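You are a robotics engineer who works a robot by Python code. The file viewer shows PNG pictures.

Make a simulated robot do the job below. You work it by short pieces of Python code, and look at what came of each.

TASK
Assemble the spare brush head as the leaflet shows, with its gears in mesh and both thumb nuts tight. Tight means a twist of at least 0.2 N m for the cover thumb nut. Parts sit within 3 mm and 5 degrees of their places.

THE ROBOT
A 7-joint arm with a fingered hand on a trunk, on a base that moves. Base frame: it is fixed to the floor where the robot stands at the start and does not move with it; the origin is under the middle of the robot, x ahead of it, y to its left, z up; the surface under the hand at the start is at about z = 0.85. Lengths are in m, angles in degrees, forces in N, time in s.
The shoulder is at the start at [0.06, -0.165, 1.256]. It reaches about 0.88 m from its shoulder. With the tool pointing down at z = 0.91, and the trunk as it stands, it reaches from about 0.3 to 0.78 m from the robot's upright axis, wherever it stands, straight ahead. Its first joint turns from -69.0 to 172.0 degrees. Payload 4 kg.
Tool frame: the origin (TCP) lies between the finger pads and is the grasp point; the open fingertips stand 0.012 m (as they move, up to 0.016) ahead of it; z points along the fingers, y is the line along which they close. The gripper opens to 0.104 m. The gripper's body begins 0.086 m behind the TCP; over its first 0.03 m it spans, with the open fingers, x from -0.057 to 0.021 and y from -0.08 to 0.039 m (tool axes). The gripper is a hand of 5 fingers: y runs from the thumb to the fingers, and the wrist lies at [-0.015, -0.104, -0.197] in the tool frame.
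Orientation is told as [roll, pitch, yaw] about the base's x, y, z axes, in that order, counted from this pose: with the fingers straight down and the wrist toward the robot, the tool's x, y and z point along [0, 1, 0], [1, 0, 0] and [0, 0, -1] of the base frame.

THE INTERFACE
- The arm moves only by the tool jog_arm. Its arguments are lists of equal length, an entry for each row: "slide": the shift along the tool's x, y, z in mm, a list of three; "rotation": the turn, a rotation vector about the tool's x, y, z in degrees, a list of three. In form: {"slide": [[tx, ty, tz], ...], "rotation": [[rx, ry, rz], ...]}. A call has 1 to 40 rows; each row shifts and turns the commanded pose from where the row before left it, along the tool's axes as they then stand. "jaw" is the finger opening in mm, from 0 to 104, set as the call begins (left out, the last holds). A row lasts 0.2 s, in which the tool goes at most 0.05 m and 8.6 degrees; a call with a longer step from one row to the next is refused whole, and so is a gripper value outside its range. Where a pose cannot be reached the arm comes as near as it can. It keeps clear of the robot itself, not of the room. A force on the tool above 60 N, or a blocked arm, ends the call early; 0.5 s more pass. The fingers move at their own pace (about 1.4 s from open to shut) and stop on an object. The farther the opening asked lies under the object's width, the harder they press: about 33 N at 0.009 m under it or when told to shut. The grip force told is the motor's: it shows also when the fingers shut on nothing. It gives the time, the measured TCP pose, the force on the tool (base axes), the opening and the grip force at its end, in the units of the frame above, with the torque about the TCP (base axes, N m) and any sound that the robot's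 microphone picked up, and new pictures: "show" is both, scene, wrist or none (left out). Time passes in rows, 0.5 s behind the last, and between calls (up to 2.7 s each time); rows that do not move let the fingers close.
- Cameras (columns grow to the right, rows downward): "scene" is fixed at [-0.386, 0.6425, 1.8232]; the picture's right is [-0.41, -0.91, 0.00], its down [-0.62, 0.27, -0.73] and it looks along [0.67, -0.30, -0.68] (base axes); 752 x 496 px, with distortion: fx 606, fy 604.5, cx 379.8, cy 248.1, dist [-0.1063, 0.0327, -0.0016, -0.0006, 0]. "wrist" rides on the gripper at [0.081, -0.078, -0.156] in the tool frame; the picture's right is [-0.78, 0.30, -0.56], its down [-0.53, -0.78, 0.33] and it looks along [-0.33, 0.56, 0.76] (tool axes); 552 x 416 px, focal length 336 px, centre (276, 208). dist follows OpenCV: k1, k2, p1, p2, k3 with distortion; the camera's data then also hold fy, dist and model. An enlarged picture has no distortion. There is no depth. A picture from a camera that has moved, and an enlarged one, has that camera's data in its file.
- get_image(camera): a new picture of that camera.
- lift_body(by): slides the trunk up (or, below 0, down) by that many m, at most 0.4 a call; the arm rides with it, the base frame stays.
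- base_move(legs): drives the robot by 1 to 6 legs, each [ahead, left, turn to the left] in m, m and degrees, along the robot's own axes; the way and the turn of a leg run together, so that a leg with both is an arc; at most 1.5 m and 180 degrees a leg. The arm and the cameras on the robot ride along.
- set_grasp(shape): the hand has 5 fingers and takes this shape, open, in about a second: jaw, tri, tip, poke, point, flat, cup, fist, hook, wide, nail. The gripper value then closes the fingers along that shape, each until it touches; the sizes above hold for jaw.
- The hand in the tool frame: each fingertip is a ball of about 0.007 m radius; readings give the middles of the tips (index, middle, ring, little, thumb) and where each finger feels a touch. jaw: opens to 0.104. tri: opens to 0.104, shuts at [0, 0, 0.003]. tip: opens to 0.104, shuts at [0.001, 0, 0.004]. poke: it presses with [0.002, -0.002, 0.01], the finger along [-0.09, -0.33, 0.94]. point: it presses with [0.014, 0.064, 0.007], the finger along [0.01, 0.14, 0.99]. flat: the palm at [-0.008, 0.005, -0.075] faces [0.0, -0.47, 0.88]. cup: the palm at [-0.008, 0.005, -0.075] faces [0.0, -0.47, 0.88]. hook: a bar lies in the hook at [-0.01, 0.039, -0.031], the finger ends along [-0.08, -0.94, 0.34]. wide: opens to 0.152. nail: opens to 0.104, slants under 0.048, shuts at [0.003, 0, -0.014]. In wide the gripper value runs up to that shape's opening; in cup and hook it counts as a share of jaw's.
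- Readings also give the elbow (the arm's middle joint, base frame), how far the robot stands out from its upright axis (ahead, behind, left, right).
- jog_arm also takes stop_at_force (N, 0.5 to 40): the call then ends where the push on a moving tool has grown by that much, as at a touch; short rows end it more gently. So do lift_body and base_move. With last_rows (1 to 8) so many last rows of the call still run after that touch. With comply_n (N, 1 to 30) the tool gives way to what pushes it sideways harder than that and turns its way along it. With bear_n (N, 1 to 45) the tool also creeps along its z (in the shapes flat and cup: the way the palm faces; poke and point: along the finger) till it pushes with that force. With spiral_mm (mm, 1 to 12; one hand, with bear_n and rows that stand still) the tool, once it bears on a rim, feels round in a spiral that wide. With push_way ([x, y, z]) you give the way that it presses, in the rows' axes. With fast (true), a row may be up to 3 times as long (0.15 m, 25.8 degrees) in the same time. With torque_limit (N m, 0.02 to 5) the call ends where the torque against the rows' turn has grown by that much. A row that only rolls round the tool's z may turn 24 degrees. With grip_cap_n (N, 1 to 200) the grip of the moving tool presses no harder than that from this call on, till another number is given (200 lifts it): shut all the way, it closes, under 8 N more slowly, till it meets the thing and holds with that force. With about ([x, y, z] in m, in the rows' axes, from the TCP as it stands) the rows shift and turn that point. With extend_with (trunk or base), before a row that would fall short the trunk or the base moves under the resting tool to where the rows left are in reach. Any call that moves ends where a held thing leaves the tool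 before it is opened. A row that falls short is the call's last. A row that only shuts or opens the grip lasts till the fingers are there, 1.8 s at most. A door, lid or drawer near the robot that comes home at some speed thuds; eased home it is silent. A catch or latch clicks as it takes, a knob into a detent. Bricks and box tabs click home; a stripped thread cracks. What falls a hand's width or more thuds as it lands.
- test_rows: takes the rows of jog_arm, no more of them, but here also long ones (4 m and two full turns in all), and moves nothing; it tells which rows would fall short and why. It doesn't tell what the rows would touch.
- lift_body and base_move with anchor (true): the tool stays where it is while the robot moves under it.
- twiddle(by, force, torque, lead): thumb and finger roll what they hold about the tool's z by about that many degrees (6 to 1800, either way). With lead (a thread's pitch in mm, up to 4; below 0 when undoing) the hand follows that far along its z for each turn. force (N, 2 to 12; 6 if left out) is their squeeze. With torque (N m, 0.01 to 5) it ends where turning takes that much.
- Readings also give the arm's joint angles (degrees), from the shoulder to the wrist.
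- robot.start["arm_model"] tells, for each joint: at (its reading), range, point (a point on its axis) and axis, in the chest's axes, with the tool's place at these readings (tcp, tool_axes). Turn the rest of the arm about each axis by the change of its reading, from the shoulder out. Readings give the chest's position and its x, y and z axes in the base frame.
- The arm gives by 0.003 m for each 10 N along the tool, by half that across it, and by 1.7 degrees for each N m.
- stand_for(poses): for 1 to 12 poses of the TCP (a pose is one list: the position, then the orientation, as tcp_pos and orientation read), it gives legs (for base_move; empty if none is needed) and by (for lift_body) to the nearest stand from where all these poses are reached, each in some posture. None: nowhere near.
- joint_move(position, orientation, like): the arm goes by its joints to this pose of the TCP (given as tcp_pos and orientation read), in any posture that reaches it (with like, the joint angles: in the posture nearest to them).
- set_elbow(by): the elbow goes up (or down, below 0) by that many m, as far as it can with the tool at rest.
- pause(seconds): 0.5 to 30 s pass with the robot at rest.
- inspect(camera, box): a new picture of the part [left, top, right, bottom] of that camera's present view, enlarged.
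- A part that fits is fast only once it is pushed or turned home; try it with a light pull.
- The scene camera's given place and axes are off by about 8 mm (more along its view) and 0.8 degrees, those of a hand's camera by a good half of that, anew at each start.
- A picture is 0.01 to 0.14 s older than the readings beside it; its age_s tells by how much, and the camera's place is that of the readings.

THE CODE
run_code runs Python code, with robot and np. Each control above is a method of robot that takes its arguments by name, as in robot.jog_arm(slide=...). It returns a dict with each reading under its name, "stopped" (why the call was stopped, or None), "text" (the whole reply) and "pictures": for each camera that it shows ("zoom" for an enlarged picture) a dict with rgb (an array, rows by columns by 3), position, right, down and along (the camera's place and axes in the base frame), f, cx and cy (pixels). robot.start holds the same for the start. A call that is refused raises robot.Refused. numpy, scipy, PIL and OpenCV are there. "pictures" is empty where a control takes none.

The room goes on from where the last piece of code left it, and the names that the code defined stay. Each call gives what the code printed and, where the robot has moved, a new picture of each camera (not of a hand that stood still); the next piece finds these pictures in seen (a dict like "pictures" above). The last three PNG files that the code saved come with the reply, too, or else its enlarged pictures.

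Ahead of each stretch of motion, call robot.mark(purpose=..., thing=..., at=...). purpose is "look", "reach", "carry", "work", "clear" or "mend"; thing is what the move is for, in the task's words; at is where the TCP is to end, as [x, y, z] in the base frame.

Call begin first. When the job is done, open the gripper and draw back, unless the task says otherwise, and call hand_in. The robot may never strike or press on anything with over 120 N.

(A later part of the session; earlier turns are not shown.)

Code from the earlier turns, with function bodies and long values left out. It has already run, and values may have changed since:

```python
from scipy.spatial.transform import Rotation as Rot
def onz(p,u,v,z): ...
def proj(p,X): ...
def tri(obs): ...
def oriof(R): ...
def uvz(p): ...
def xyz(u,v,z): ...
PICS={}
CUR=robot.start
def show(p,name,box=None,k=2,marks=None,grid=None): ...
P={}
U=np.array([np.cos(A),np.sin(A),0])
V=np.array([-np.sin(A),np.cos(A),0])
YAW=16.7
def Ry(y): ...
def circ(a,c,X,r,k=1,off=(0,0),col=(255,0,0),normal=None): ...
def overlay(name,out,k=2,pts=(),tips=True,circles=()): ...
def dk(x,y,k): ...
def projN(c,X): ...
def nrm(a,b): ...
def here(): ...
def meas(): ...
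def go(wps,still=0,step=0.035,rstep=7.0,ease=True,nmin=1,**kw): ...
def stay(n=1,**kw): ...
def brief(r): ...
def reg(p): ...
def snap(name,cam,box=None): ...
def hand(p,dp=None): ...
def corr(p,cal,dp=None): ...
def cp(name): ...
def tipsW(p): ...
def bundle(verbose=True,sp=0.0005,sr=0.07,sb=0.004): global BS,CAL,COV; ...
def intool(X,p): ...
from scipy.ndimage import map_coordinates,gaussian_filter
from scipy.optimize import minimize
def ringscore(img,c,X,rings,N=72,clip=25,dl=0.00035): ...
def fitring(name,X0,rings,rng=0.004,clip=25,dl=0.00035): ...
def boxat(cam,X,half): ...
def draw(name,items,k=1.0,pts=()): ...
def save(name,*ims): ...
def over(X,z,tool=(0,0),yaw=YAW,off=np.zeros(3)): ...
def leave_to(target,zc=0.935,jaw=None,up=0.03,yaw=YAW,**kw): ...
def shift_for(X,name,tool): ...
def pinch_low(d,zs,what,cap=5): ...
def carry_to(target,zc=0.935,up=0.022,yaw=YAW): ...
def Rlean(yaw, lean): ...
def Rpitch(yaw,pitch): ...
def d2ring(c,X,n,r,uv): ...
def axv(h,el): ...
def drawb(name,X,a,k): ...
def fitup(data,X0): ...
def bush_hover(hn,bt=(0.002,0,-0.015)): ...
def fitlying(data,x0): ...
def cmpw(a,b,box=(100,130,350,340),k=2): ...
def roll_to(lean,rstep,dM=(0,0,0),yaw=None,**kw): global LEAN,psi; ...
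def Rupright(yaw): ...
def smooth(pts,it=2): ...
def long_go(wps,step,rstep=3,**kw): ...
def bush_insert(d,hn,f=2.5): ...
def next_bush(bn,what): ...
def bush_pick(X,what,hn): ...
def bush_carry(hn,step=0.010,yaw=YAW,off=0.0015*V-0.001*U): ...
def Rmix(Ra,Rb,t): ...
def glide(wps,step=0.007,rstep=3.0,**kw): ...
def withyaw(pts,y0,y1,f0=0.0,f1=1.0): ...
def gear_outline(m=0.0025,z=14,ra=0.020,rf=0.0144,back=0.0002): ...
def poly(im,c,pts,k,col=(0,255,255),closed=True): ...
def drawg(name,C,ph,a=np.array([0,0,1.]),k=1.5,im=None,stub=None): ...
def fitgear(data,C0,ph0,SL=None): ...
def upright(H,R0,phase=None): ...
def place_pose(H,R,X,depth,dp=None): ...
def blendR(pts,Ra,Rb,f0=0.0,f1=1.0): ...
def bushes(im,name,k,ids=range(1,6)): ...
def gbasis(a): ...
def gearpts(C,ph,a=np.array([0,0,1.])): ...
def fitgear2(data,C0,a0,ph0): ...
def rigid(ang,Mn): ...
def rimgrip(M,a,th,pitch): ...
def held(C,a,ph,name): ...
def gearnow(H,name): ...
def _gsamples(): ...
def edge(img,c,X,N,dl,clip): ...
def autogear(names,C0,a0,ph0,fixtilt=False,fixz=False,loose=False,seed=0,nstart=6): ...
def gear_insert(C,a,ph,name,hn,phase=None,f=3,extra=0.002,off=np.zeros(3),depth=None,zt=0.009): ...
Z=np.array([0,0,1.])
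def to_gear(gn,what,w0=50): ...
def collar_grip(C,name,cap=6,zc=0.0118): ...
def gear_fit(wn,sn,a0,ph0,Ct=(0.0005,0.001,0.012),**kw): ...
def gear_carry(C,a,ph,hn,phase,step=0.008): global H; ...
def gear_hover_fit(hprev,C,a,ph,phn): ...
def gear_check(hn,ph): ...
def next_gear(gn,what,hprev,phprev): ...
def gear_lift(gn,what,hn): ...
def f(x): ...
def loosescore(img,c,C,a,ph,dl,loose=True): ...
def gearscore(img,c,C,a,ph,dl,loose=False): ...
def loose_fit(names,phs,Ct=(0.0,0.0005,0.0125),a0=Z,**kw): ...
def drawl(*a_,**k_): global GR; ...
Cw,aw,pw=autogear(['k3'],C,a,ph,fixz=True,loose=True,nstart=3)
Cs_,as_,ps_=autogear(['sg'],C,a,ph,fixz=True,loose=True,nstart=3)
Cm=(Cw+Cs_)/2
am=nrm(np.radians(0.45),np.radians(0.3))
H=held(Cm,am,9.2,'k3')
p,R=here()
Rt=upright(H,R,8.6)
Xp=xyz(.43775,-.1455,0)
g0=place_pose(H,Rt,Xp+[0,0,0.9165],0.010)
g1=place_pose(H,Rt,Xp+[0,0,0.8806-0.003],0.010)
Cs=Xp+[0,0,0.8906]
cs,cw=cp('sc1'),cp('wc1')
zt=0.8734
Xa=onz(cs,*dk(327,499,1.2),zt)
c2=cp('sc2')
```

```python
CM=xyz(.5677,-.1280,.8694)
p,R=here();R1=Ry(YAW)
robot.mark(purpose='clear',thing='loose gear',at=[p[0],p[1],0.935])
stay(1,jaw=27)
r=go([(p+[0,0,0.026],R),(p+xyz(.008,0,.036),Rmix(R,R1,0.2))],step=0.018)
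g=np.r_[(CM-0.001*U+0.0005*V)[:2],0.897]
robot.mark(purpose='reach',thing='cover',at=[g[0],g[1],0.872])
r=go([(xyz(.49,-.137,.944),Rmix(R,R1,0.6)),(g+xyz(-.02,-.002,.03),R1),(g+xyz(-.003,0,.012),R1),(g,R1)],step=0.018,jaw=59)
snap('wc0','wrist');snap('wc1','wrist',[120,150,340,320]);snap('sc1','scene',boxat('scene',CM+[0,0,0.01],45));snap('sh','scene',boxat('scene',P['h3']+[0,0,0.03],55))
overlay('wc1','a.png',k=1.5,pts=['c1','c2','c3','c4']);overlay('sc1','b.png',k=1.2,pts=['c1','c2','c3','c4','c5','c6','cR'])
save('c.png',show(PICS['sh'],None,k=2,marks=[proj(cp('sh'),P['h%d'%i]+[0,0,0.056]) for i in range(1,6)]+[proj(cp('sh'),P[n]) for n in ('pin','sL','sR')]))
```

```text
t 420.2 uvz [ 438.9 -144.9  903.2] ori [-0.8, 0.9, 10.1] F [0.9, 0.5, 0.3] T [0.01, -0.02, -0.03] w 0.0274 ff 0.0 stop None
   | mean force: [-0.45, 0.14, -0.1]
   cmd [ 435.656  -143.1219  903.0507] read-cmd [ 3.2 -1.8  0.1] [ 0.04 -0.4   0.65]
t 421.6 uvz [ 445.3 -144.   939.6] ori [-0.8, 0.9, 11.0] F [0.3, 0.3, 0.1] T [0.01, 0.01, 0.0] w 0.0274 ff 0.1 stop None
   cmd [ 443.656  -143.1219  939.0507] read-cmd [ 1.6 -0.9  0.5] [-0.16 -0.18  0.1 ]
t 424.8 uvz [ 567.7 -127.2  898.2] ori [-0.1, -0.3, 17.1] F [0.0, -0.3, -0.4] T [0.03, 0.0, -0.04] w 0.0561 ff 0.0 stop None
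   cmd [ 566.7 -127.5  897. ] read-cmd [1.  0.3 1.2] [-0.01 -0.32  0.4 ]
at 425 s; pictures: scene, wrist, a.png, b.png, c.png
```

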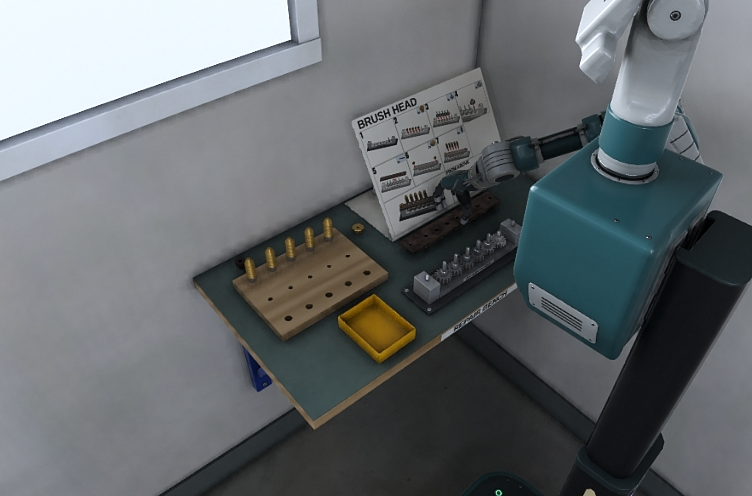

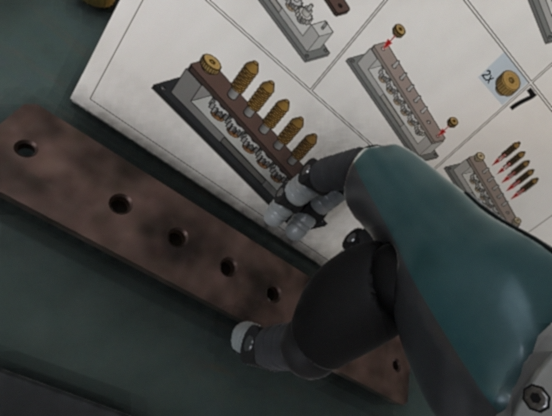

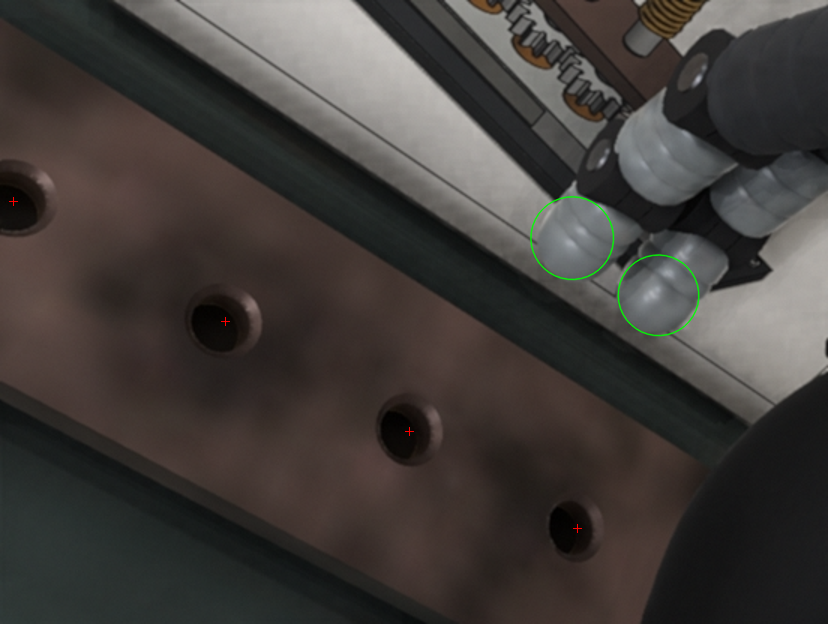

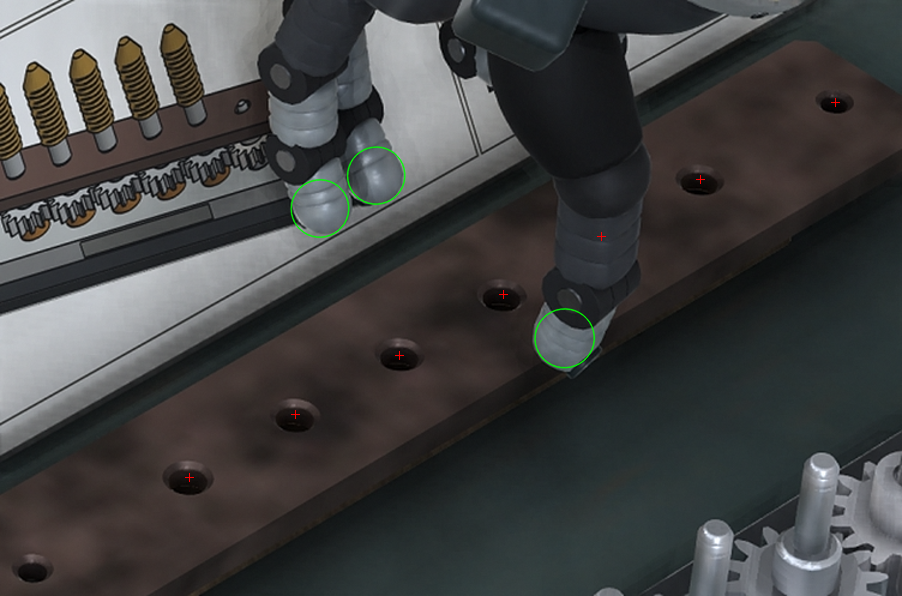

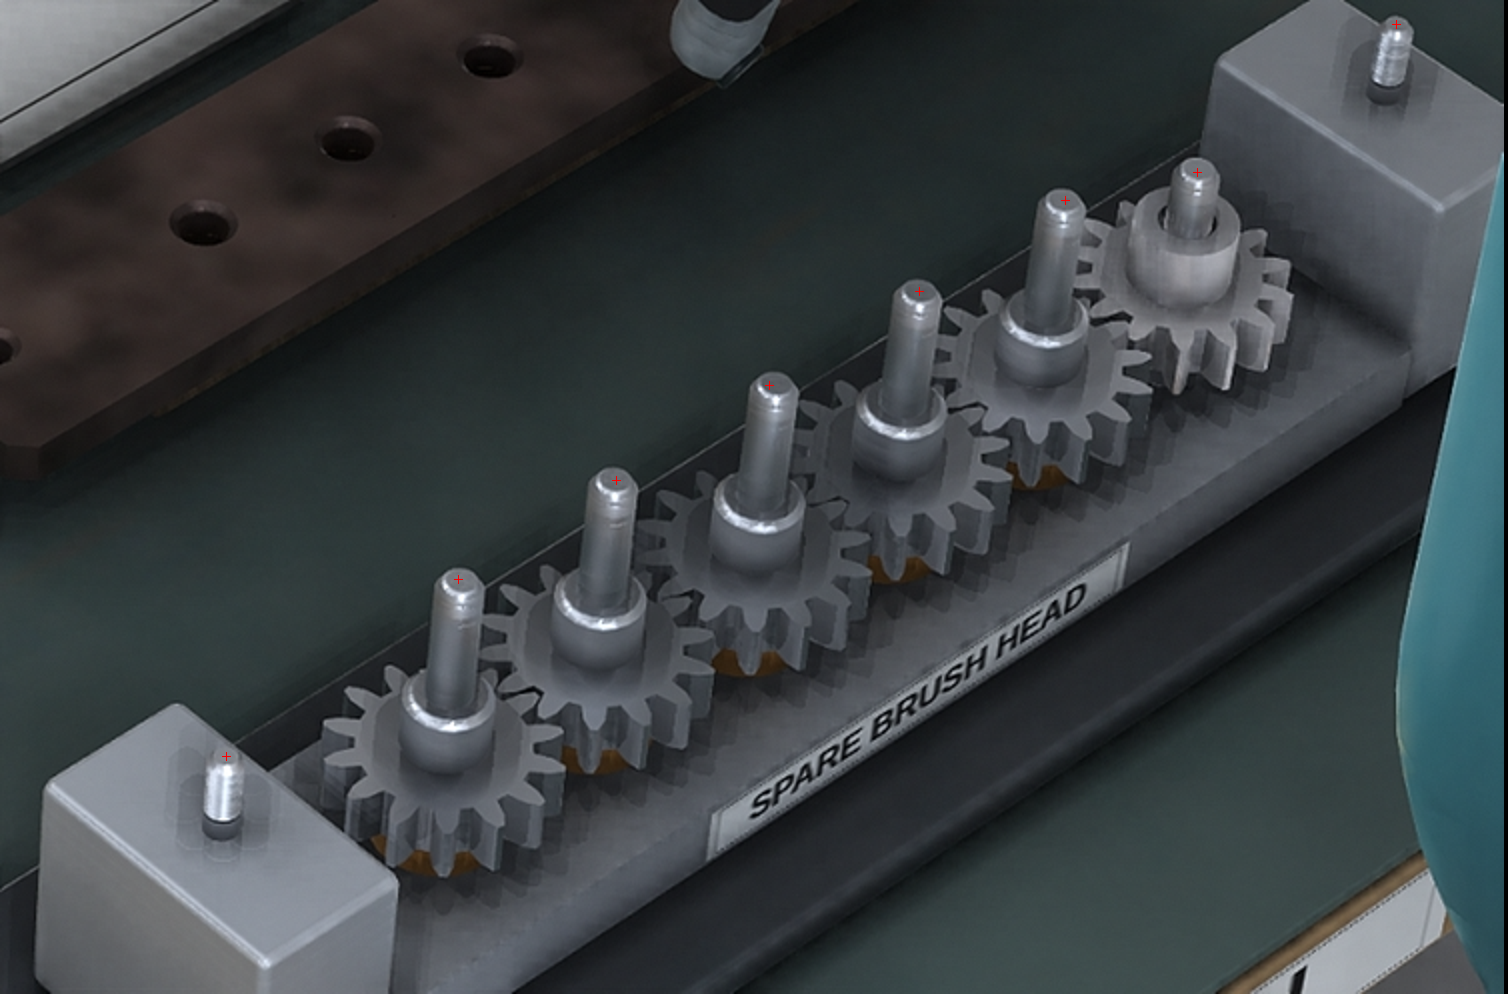

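```python
p,R=here();T_,R_=hand(PICS['wc1']);print(CUR['fingertips'])
dR=R_@R.T;Rq=dR.T@Ry(YAW)
q=CM-Ry(YAW)@np.array([0,-0.0003,0.0028])-(T_-p);print(uvz(q-p)*1000,oriof(Rq))
assert np.linalg.norm((q-p)[:2])<0.005
go([(q+[0,0,0.016],Rq),(q+[0,0,0.011],Rq)],step=0.008,ease=False)
r=go([(q,Rq)],step=0.004,ease=False,stop_at_force=3)
snap('c0','wrist')
if not r['stopped']:
    r=stay(3,jaw=0,grip_cap_n=12);print(r['fingertips'])
snap('c1','wrist');snap('sc1','scene',boxat('scene',CM+[0,0,0.005],25))
cmpw('c0','c1',(0,60,552,416),1);overlay('sc1','b.png',k=1.2)
```

```text
[[0.0096, 0.036, 0.0039], [-0.0093, 0.0357, 0.0033], [-0.0241, -0.0074, -0.0547], [-0.0362, -0.0084, -0.0619], [-0.0005, -0.0369, 0.0034]]
[ -0.1908  -1.1657 -24.8228] [ 0.0579  0.3365 16.2618]
t 425.5 uvz [ 570.  -129.   885.4] ori [0.1, -0.2, 16.6] F [0.9, -0.3, -0.4] T [0.0, 0.02, 0.02] w 0.0561 ff 0.1 stop None
   cmd [ 566.5092 -128.6657  883.1772] read-cmd [ 3.5 -0.4  2.2] [ 0.19 -0.5   0.34]
t 426.6 uvz [ 569.1 -128.3  872.8] ori [0.1, -0.2, 16.7] F [-0.8, -0.2, 0.9] T [0.0, 0.01, 0.02] w 0.0561 ff 0.1 stop None
   cmd [ 566.5092 -128.6657  872.1772] read-cmd [2.6 0.4 0.6] [ 0.19 -0.5   0.44]
t 428.4 uvz [ 569.1 -128.8  872.9] ori [0.1, -0.2, 16.6] F [0.5, 0.5, -1.1] T [-0.01, -0.02, -0.02] w 0.0423 ff 11.7 stop None
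   | mean force: [0.25, -0.07, 0.11]
   | touch: [[0.0091, 0.0221, 0.0037], [-0.0093, 0.0228, 0.0049], -, -, [-0.0003, -0.0256, 0.0037]]
   cmd [ 566.5092 -128.6657  872.1772] read-cmd [ 2.6 -0.1  0.7] [ 0.19 -0.5   0.34]
[[0.0094, 0.0267, 0.0033], [-0.0094, 0.0271, 0.0043], [-0.0248, -0.0073, -0.0631], [-0.0361, -0.0076, -0.0679], [-0.0004, -0.0307, 0.0036]]
at 428 s; pictures: scene, wrist, a.png, b.png
```

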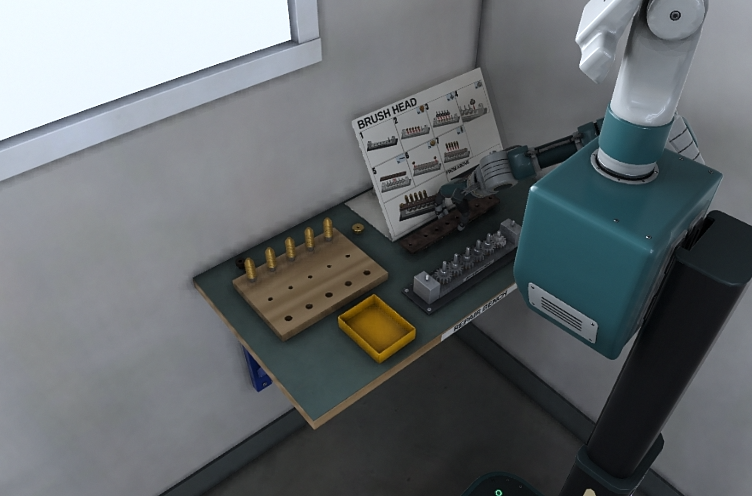

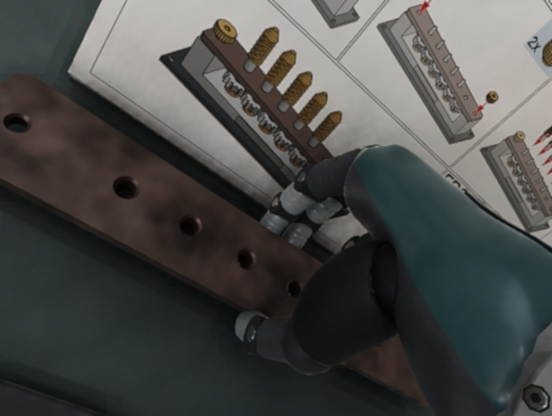

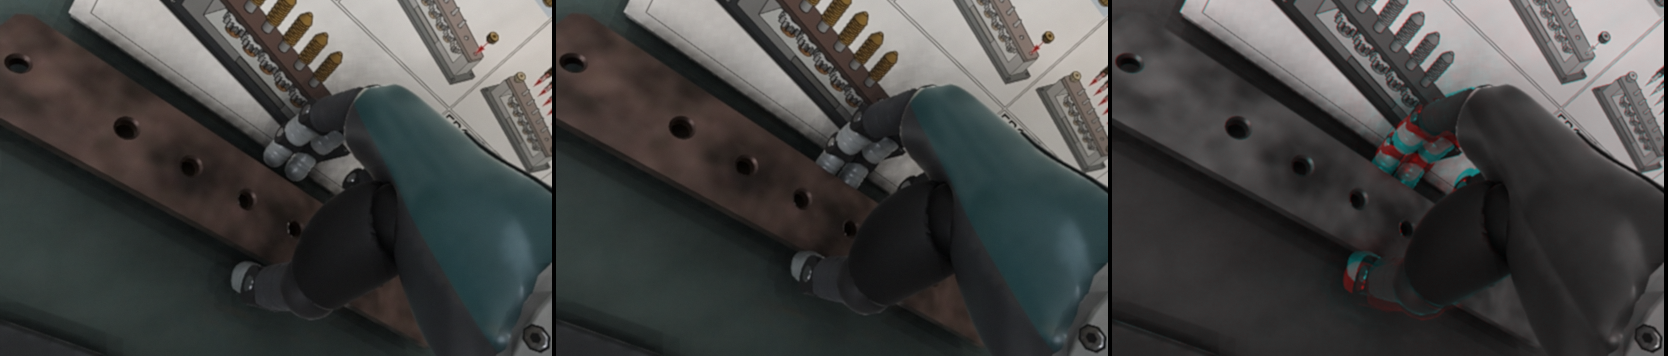

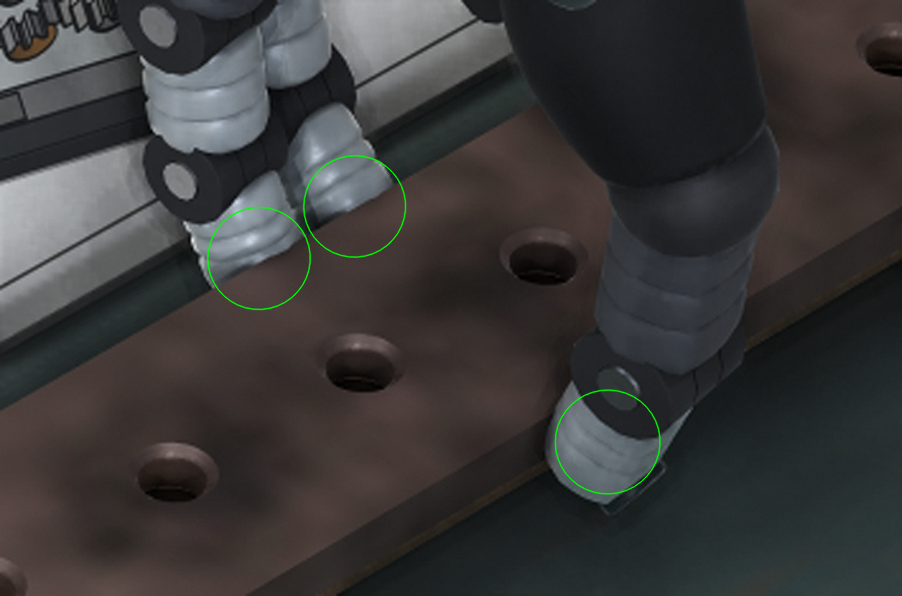

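```python
p,R=here()
robot.mark(purpose='carry',thing='cover',at=list(xyz(.4376,-.0575,.913)))
r=go([(p+[0,0,0.012],R)],step=0.003,ease=False,still=2);print(r['fingertips'])
snap('c2','wrist');cmpw('c1','c2',(0,60,552,416),1)
CHV=np.array([136.75,87.0,52.0,17.0,-18.0,-53.0,-88.0,-136.75])/1000   # hole places along the cover, from its middle
def cover_samples():
    X=[];N=[];W=[]
    t=np.linspace(0,2*np.pi,28,endpoint=False);E=np.c_[np.cos(t),np.sin(t),0*t]
    for i,v in enumerate(CHV):
        rc,rb=(0.0047,0.0035) if i in (0,7) else (0.0059,0.00455)
        X+=list([0,v,0]+E*rc);N+=list(E);W+=[0.7]*28
        X+=list([0,v,-0.0012]+E*rb);N+=list(E);W+=[1.0]*28
    for v in np.linspace(-0.146,0.146,60):
        X+=[[0.024,v,0],[-0.024,v,0],[-0.024,v,-0.008]];N+=[[1,0,0],[1,0,0],[0.7,0,0.7]];W+=[1,1,0.5]
    return np.array(X),np.array(N,float),np.array(W)
CX,CN,CW=cover_samples();BB=np.c_[U,V,Z]
def coverscore(img,c,O,Rc,dl):
    X=O+CX@Rc.T;q=projN(c,X);h,w=img.shape[:2];ok=(q[:,0]>3)&(q[:,0]<w-4)&(q[:,1]>3)&(q[:,1]<h-4)
    return (edge(img,c,X,CN@Rc.T,dl,12)*CW*ok).sum()/200
def autocover(names,O0,R0,nstart=3,seed=0):
    D=[(cp(n),PICS[n]['rgb'].astype(np.float32)) for n in names];rng=np.random.default_rng(seed)
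    un=lambda x:(O0+BB@x[:3]/1000,Rot.from_rotvec(BB@(x[3:]*[1/120,1/25,1/120])).as_matrix()@R0)
    def mk(dl):
        I=[(c,gaussian_filter(im,(s_,s_,0))) for c,im in D for s_ in [max(0.7,0.6*dl*c['f']/np.linalg.norm(O0-c['position']))]]
        return lambda x:-sum(coverscore(im,c,*un(x),dl) for c,im in I)+0.01*(x**2).sum()
    fs=[(mk(0.001),1.0),(mk(0.0005),0.5),(mk(0.0003),0.25)];res=[]
    for i in range(nstart):
        x=rng.normal(0,0.7,6)*(i>0)
        for f_,st_ in fs:
            o=minimize(f_,x,method='Nelder-Mead',options=dict(xatol=0.02,fatol=0.003,maxfev=500,initial_simplex=np.vstack([x,x+np.eye(6)*st_])));x=o.x
        res.append((o.fun,x))
    res.sort(key=lambda r:r[0]);O,Rc=un(res[0][1])
    print([round(-float(r[0]),1) for r in res],'top middle',(uvz(O)*1000).round(2),'rot about u,v,z',np.degrees(uvz(Rot.from_matrix(Rc@BB.T).as_rotvec())).round(2),'ends',(uvz(O+Rc[:,1]*CHV[0])*1000).round(1),(uvz(O+Rc[:,1]*CHV[7])*1000).round(1))
    return O,Rc
def drawc(name,O,Rc,k=1.5):
    c=cp(name);im=show(PICS[name],None,k=k)
    out=np.array([[.024,.147,0],[.0195,.1517,0],[-.0195,.1517,0],[-.024,.147,0],[-.024,-.147,0],[-.0195,-.1517,0],[.0195,-.1517,0],[.024,-.147,0]])
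    poly(im,c,O+out@Rc.T,k)
    for i,v in enumerate(CHV): circ(im,c,O+Rc[:,1]*v,0.0047 if i in (0,7) else 0.0059,k,normal=Rc[:,2],col=(0,255,0))
    return im
O0=xyz(.5679,-.1281,.8734)
print('before lifting');O1,Rc1=autocover(['c1'],O0,BB)
snap('c2a','wrist',[0,70,300,330]);snap('sc1','scene',boxat('scene',O0+[0,0,0.012],62))
print('wrist');Ow,Rw=autocover(['c2'],O0+[0,0,0.012],BB)
print('both');O,Rc=autocover(['c2a','sc1'],Ow,Rw)
save('b.png',drawc('c2',O,Rc),drawc('sc1',O,Rc,1.2))
```

```text
t 429.9 uvz [ 569.6 -128.1  886.3] ori [0.1, -0.1, 16.6] F [0.5, 0.1, -8.7] T [0.0, 0.0, -0.05] w 0.0417 ff 12.1 stop None
   | mean force: [-0.19, 0.09, -8.04]
   | touch: [[0.009, 0.0218, 0.0039], [-0.0088, 0.0221, 0.0041], -, -, [-0.0001, -0.0262, 0.003]]
   cmd [ 566.5092 -128.6657  884.1772] read-cmd [3.1 0.6 2.1] [ 0.16 -0.41  0.34]
[[0.0094, 0.0267, 0.0033], [-0.0094, 0.0271, 0.0043], [-0.0242, -0.0052, -0.0654], [-0.0369, -0.0064, -0.0705], [-0.0004, -0.0307, 0.0036]]
before lifting
[17.7, 17.7, 17.5] top middle [ 568.12 -128.19  873.46] rot about u,v,z [-0.5  -0.14 -0.34] ends [568.9   8.6 872.3] [ 567.3 -264.9  874.7]
wrist
[17.5, 17.5, 17.5] top middle [ 567.59 -128.15  885.59] rot about u,v,z [ 0.02 -0.26 -0.24] ends [568.2   8.6 885.6] [ 567.  -264.9  885.6]
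both
[41.5, 41.5, 41.5] top middle [ 568.16 -128.18  884.71] rot about u,v,z [ 0.48 -0.07  0.04] ends [568.1   8.6 885.9] [ 568.3 -264.9  883.6]
at 430 s; pictures: scene, wrist, a.png, b.png
```

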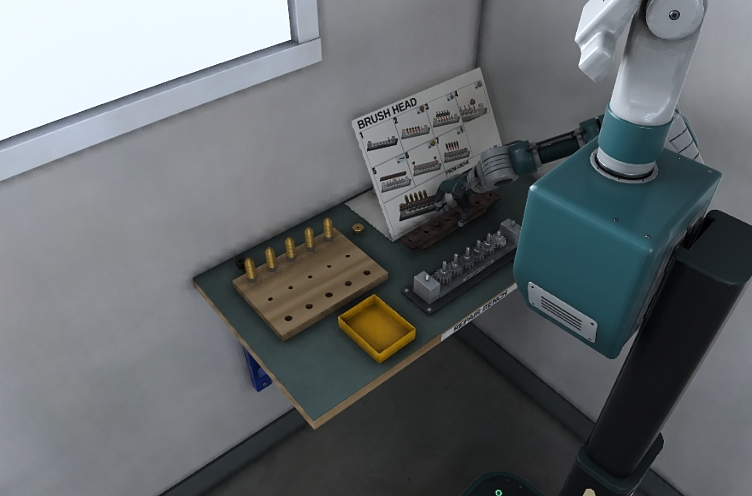

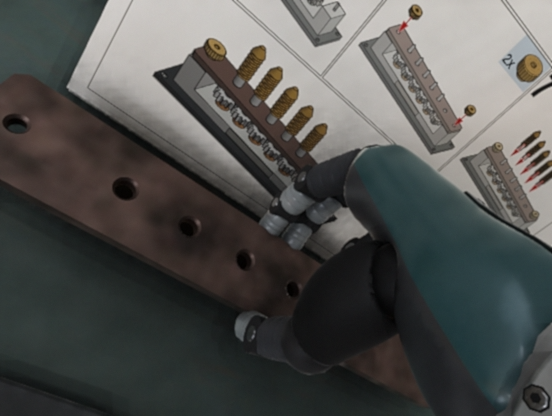

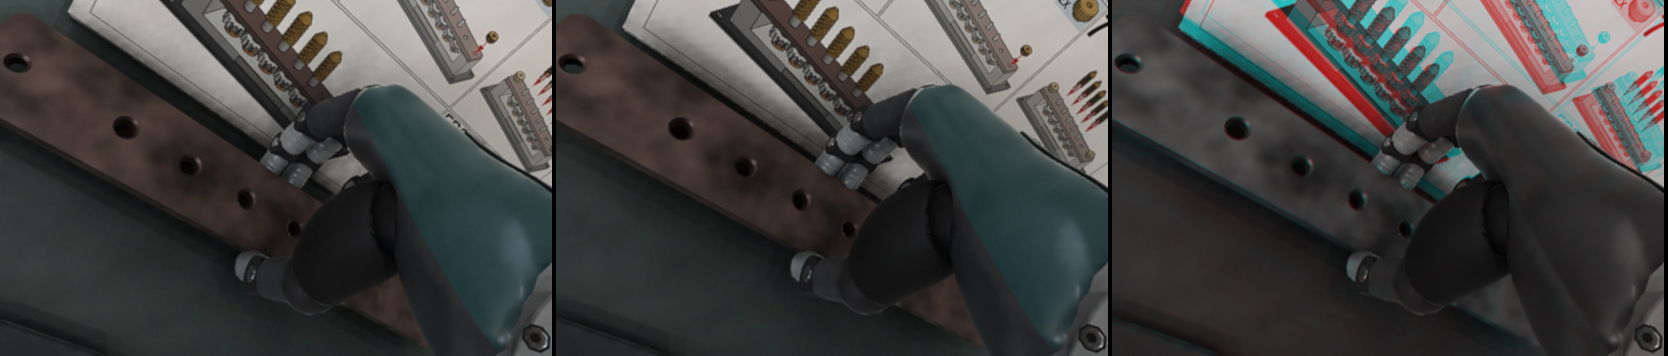

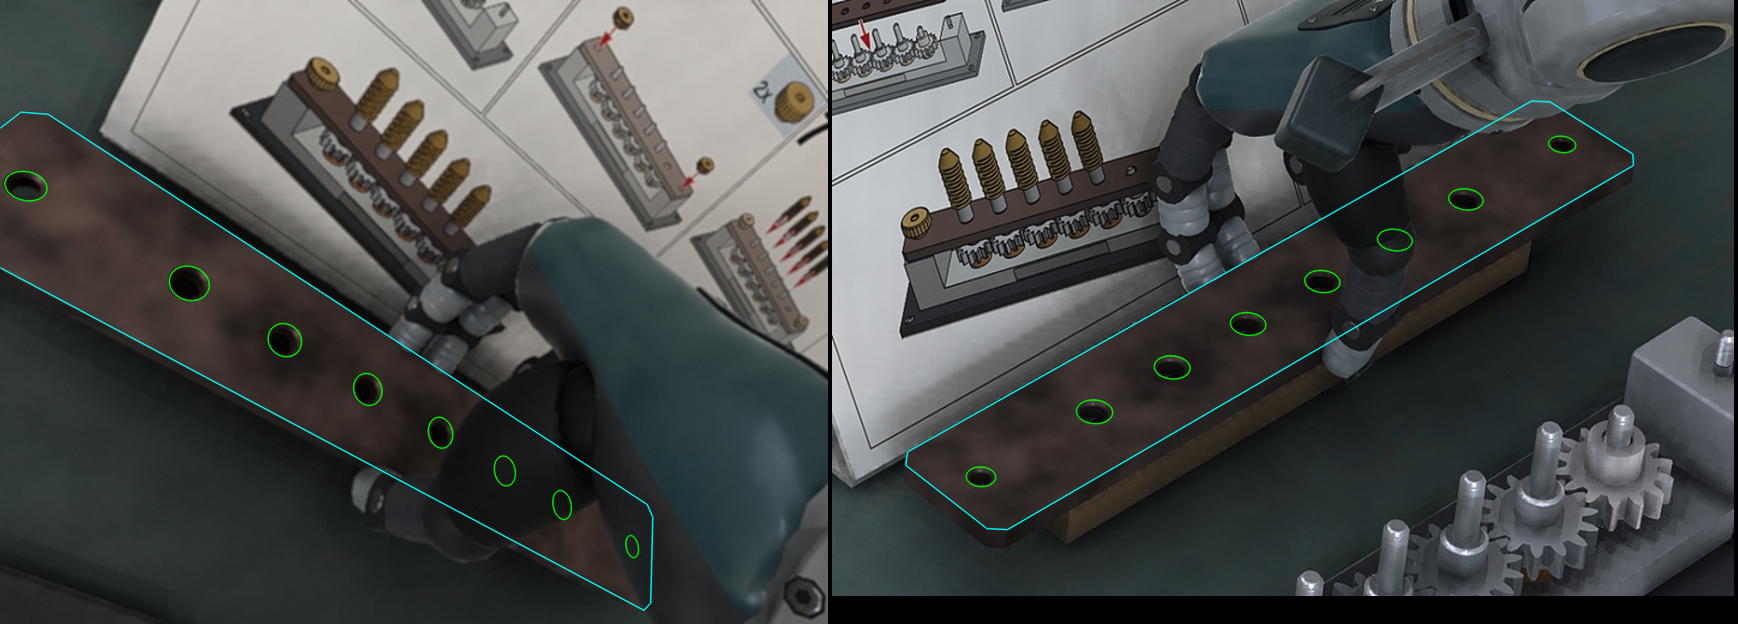

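```python
r=stay(2,jaw=0,grip_cap_n=20);print(r['fingertips'])
snap('c3a','wrist',[0,70,300,330]);cmpw('c2a','c3a',(0,0,552,416),1)
O3,R3=autocover(['c3a'],O,Rc,nstart=2);O2,R2=autocover(['c2a'],O,Rc,nstart=2)
print(intool(O2,PICS['c2a'])*1000,intool(O3,PICS['c3a'])*1000)
```

```text
t 430.8 uvz [ 569.3 -128.6  884.9] ori [0.0, -0.1, 16.6] F [-0.2, -0.1, -8.1] T [-0.02, 0.01, 0.0] w 0.0374 ff 20.2 stop None
   | mean force: [0.19, -0.01, -8.58]
   | touch: [[0.0084, 0.0225, 0.0042], [-0.0074, 0.0214, 0.0045], -, -, [-0.0013, -0.0257, 0.0037]]
   cmd [ 566.5092 -128.6657  884.1772] read-cmd [2.8 0.  0.7] [ 0.07 -0.44  0.34]
[[0.0082, 0.0264, 0.0046], [-0.0078, 0.0266, 0.0039], [-0.0252, -0.0038, -0.0649], [-0.0369, -0.0064, -0.0705], [-0.0011, -0.0302, 0.0033]]
[16.8, 16.8] top middle [ 567.57 -129.08  883.82] rot about u,v,z [0.82 0.01 0.43] ends [566.5   7.6 885.8] [ 568.6 -265.8  881.9]
[17.3, 17.3] top middle [ 568.07 -128.47  884.79] rot about u,v,z [ 0.44 -0.73  0.02] ends [568.    8.3 885.8] [ 568.1 -265.2  883.8]
[ 0.0213 -1.0265  1.0221] [-0.1327 -1.4192  1.0541]
at 431 s; pictures: scene, wrist, a.png
```

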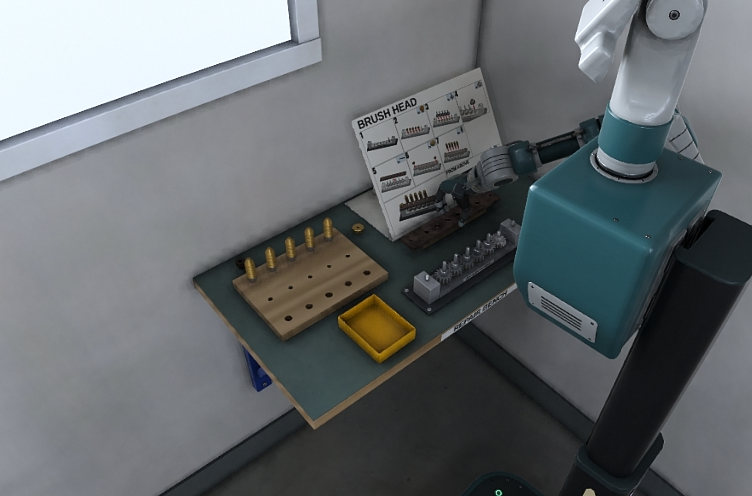

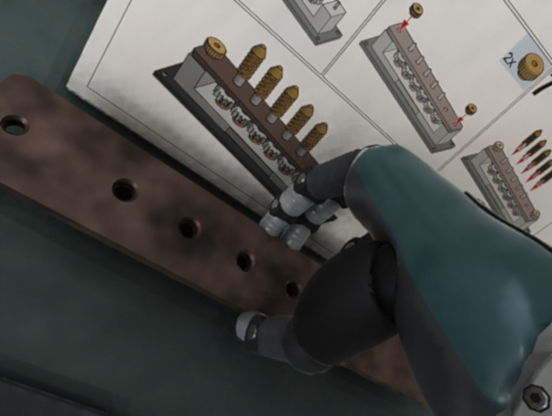

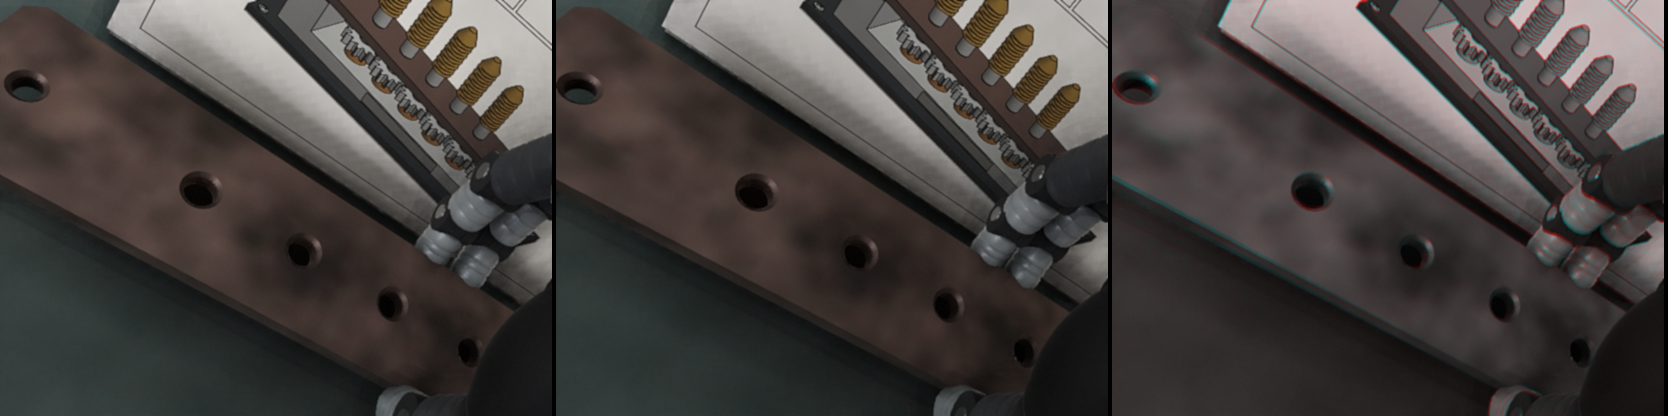

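```python
snap('sc1','scene',boxat('scene',O0+[0,0,0.012],62))
O,Rc=autocover(['c3a','sc1'],O3,R3,nstart=2)
def cover_target(O,Rc,name,Ot,dp=None):
    T_,R_=hand(PICS[name]);p,R=here();Q=BB@Rc.T
    return Ot+Q@(T_-O)-((T_-p) if dp is None else dp),Q@R
HC=xyz(.4376,-.05755,0)
g,Rt=cover_target(O,Rc,'c3a',HC+[0,0,0.9276+0.008+0.006],dp=xyz(0.0008,-0.0007,0.0))
p,R=here();print(uvz(g)*1000,oriof(Rt))
pts=smooth([p,xyz(.562,-.124,.925),xyz(.52,-.10,g[2]+0.004),g+xyz(.015,-.008,.003),g])
r=glide(blendR(pts,R,Rt,0,0.9),step=0.006,still=2)
snap('c4','wrist');snap('c4a','wrist',[0,70,300,330]);snap('sc1','scene',boxat('scene',HC+[0,0,0.93],70))
T_,R_=hand(PICS['c4a']);Ot=intool(O,PICS['c3a']);Rtl=hand(PICS['c3a'])[1].T@Rc
O4,R4=autocover(['c4a','sc1'],T_+R_@Ot,R_@Rtl,nstart=3)
cmpw('c3a','c4a',(0,0,552,416),1)
save('b.png',drawc('c4a',O4,R4),drawc('sc1',O4,R4,1.2))
```

```text
[39.7, 39.7] top middle [ 567.95 -128.8   883.65] rot about u,v,z [1.21 0.38 0.7 ] ends [566.3   7.9 886.5] [ 569.6 -265.5  880.8]
[437.823  -56.9878 942.8378] [-1.1486 -0.0611 15.5594]
t 438.0 uvz [438.4 -59.5 942.5] ori [-1.1, -0.3, 16.1] F [0.4, 0.2, -8.6] T [-0.02, 0.02, 0.04] w 0.0377 ff 20.3 stop None
   | mean force: [-0.01, 0.06, -8.83]
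   | touch: [[0.0091, 0.0219, 0.0046], [-0.0086, 0.0221, 0.0042], -, -, [0.0001, -0.0262, 0.0039]]
   cmd [437.823  -56.9878 942.8378] read-cmd [ 0.6 -2.5 -0.3] [ 0.11 -0.22  0.54]
[38.1, 38.0, 37.9] top middle [437.26 -58.98 940.42] rot about u,v,z [ 0.76  0.   -0.09] ends [437.5  77.8 942.2] [ 437.  -195.7  938.6]
at 438 s; pictures: scene, wrist, a.png, b.png
```

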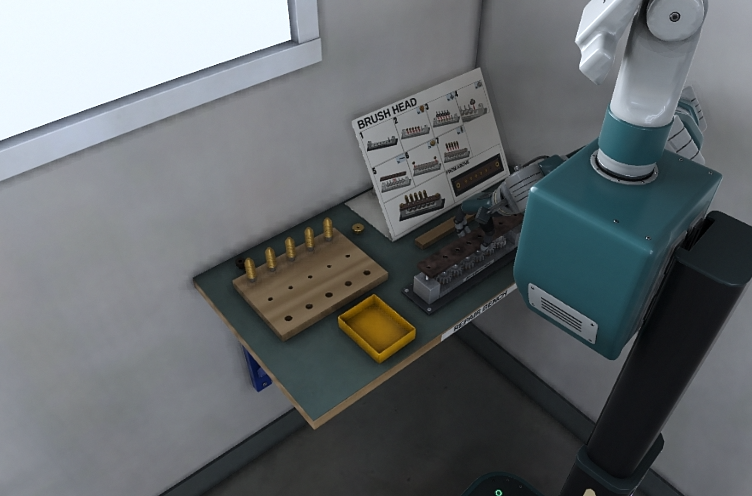

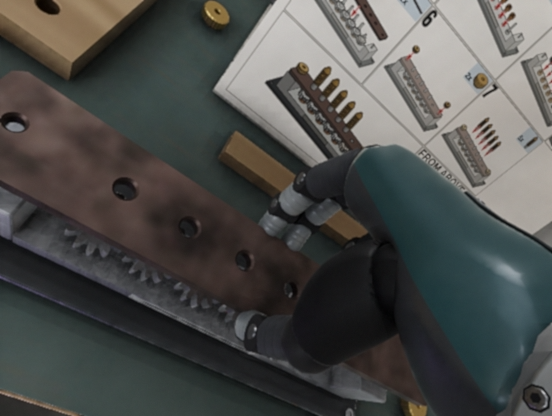

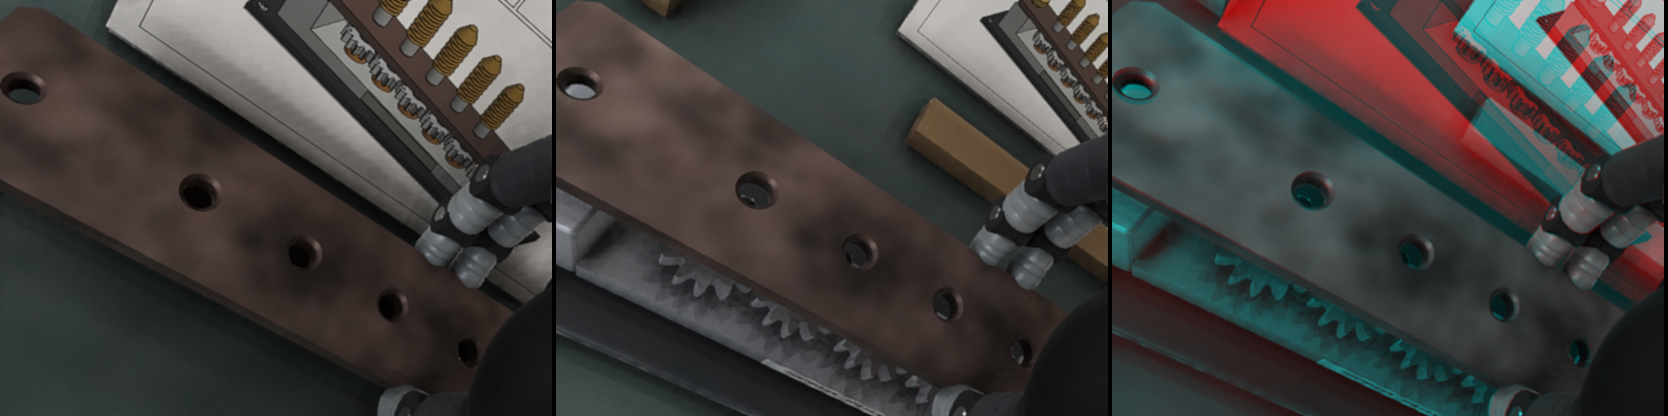

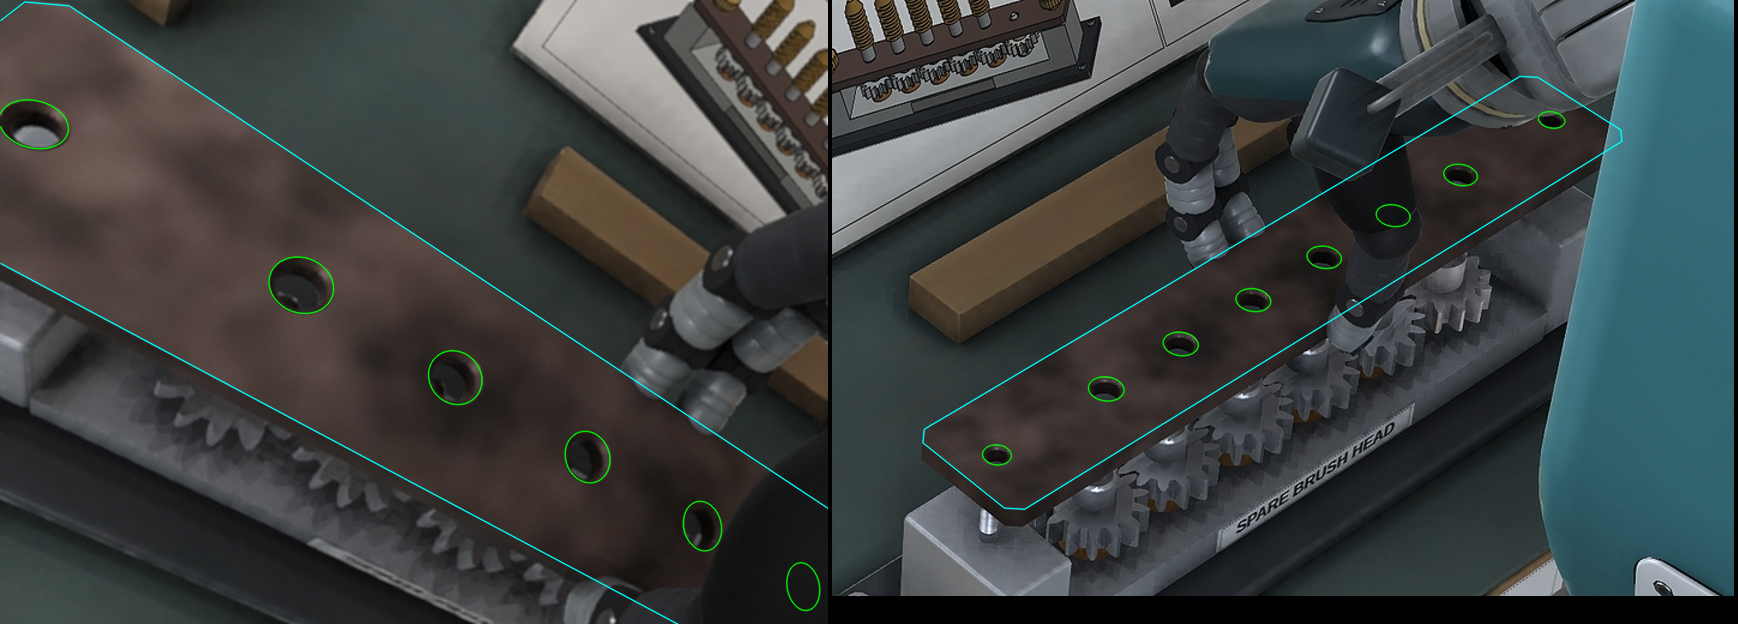

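```python
snap('c5','wrist',[105,170,215,253]);snap('c6','wrist',[215,235,315,310])
ims=[]
for n in ('c5','c6'):
    im=np.clip(show(PICS[n],None,k=1.5).astype(float)*1.8,0,255).astype(np.uint8)
    for i in range(1,6):
        for dz,r_ in ((0.056,0.0028),(0.054,0.004)): circ(im,cp(n),P['h%d'%i]+[0,0,dz],r_,1.5,normal=Z,col=(255,0,255))
    for i,v in enumerate(CHV): circ(im,cp(n),O4+R4[:,1]*v,0.0059,1.5,normal=R4[:,2],col=(0,255,0))
    ims.append(im)
save('a.png',*ims)
save('b.png',*[np.clip(show(PICS[n],None,k=1.5).astype(float)*1.8,0,255).astype(np.uint8) for n in ('c5','c6')])
```

```text
at 438 s; pictures: a.png, b.png
```

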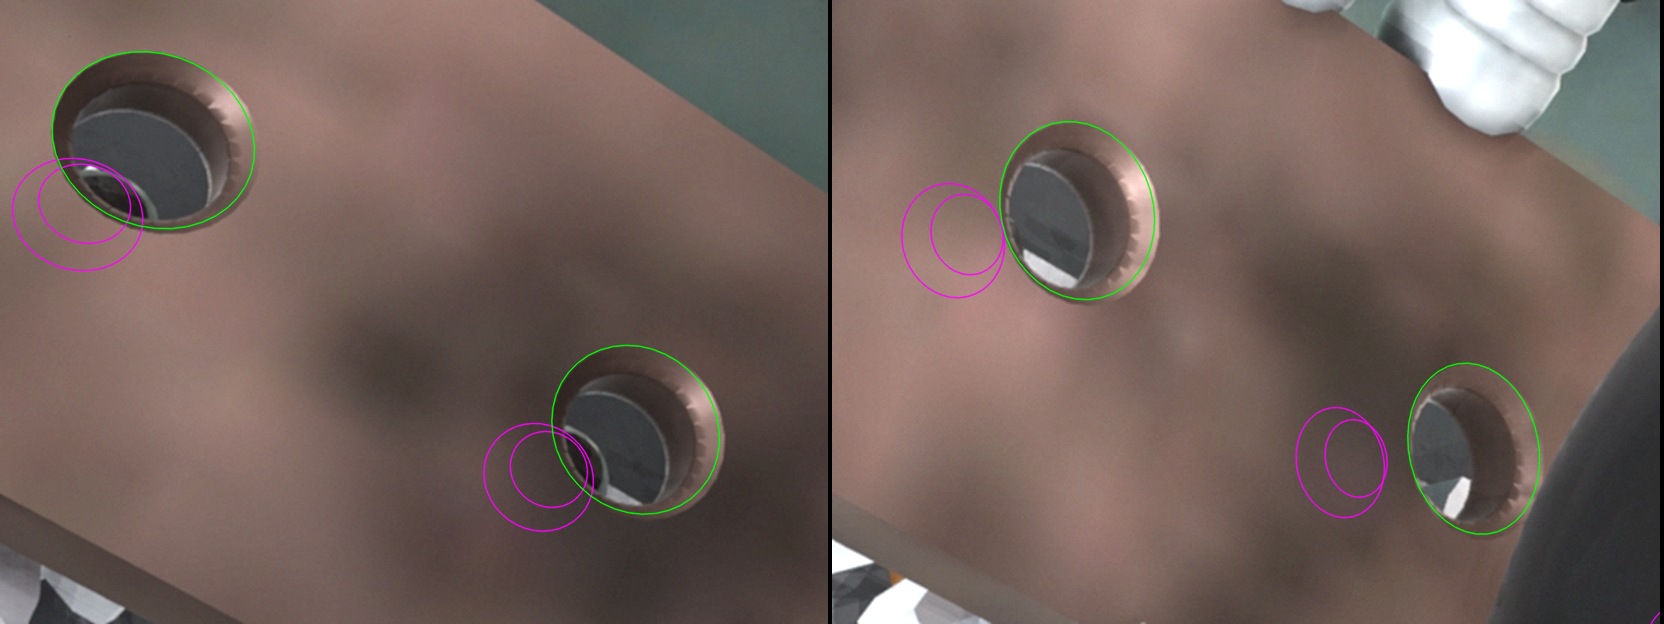

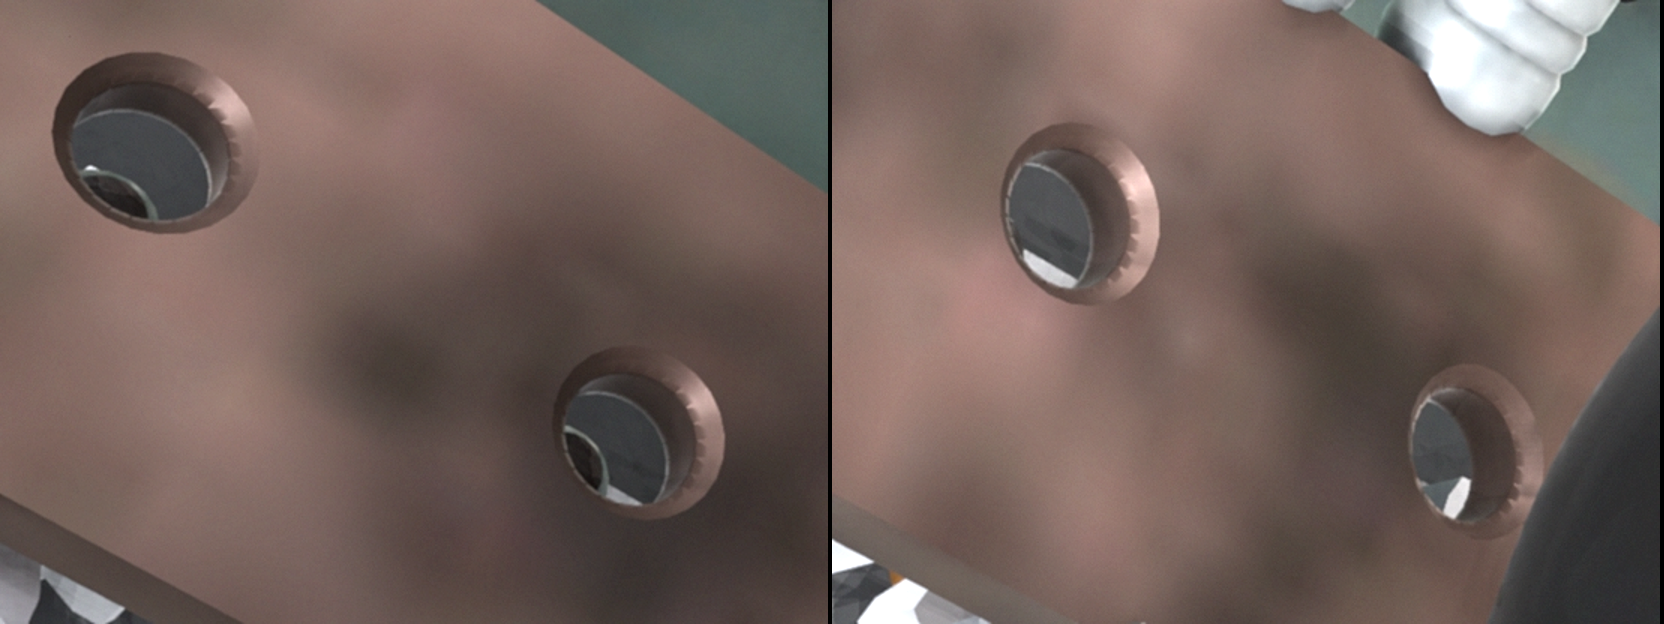

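```python
g,Rt=cover_target(O4,R4,'c4a',xyz(.4375,-.0579,0.938))
p,R=here();print(uvz(g-p)*1000,oriof(Rt))
assert np.linalg.norm(g-p)<0.005
r=go([(g,Rt),(g-[0,0,0.027],Rt)],step=0.002,rstep=1,ease=False,stop_at_force=5)
snap('c4a','wrist',[0,70,300,330]);snap('sc1','scene',boxat('scene',HC+[0,0,0.91],70))
Os=HC+[0,0,0.914]
save('b.png',drawc('c4a',Os,BB),drawc('sc1',Os,BB,1.2))
```

```text
[ 0.2395  1.0953 -2.4107] [-1.913  -0.0781 15.6492]
t 441.4 uvz [439.3 -56.5 913.2] ori [-1.9, -0.1, 16.1] F [1.6, 0.1, -7.0] T [0.0, -0.01, 0.0] w 0.0375 ff 19.8 stop None
   | touch: [[0.0092, 0.0222, 0.0046], [-0.0093, 0.0212, 0.0041], -, -, [0.0001, -0.026, 0.003]]
   cmd [438.0625 -55.8925 913.4271] read-cmd [ 1.2 -0.6 -0.2] [ 0.02 -0.02  0.45]
at 441 s; pictures: scene, wrist, b.png
```

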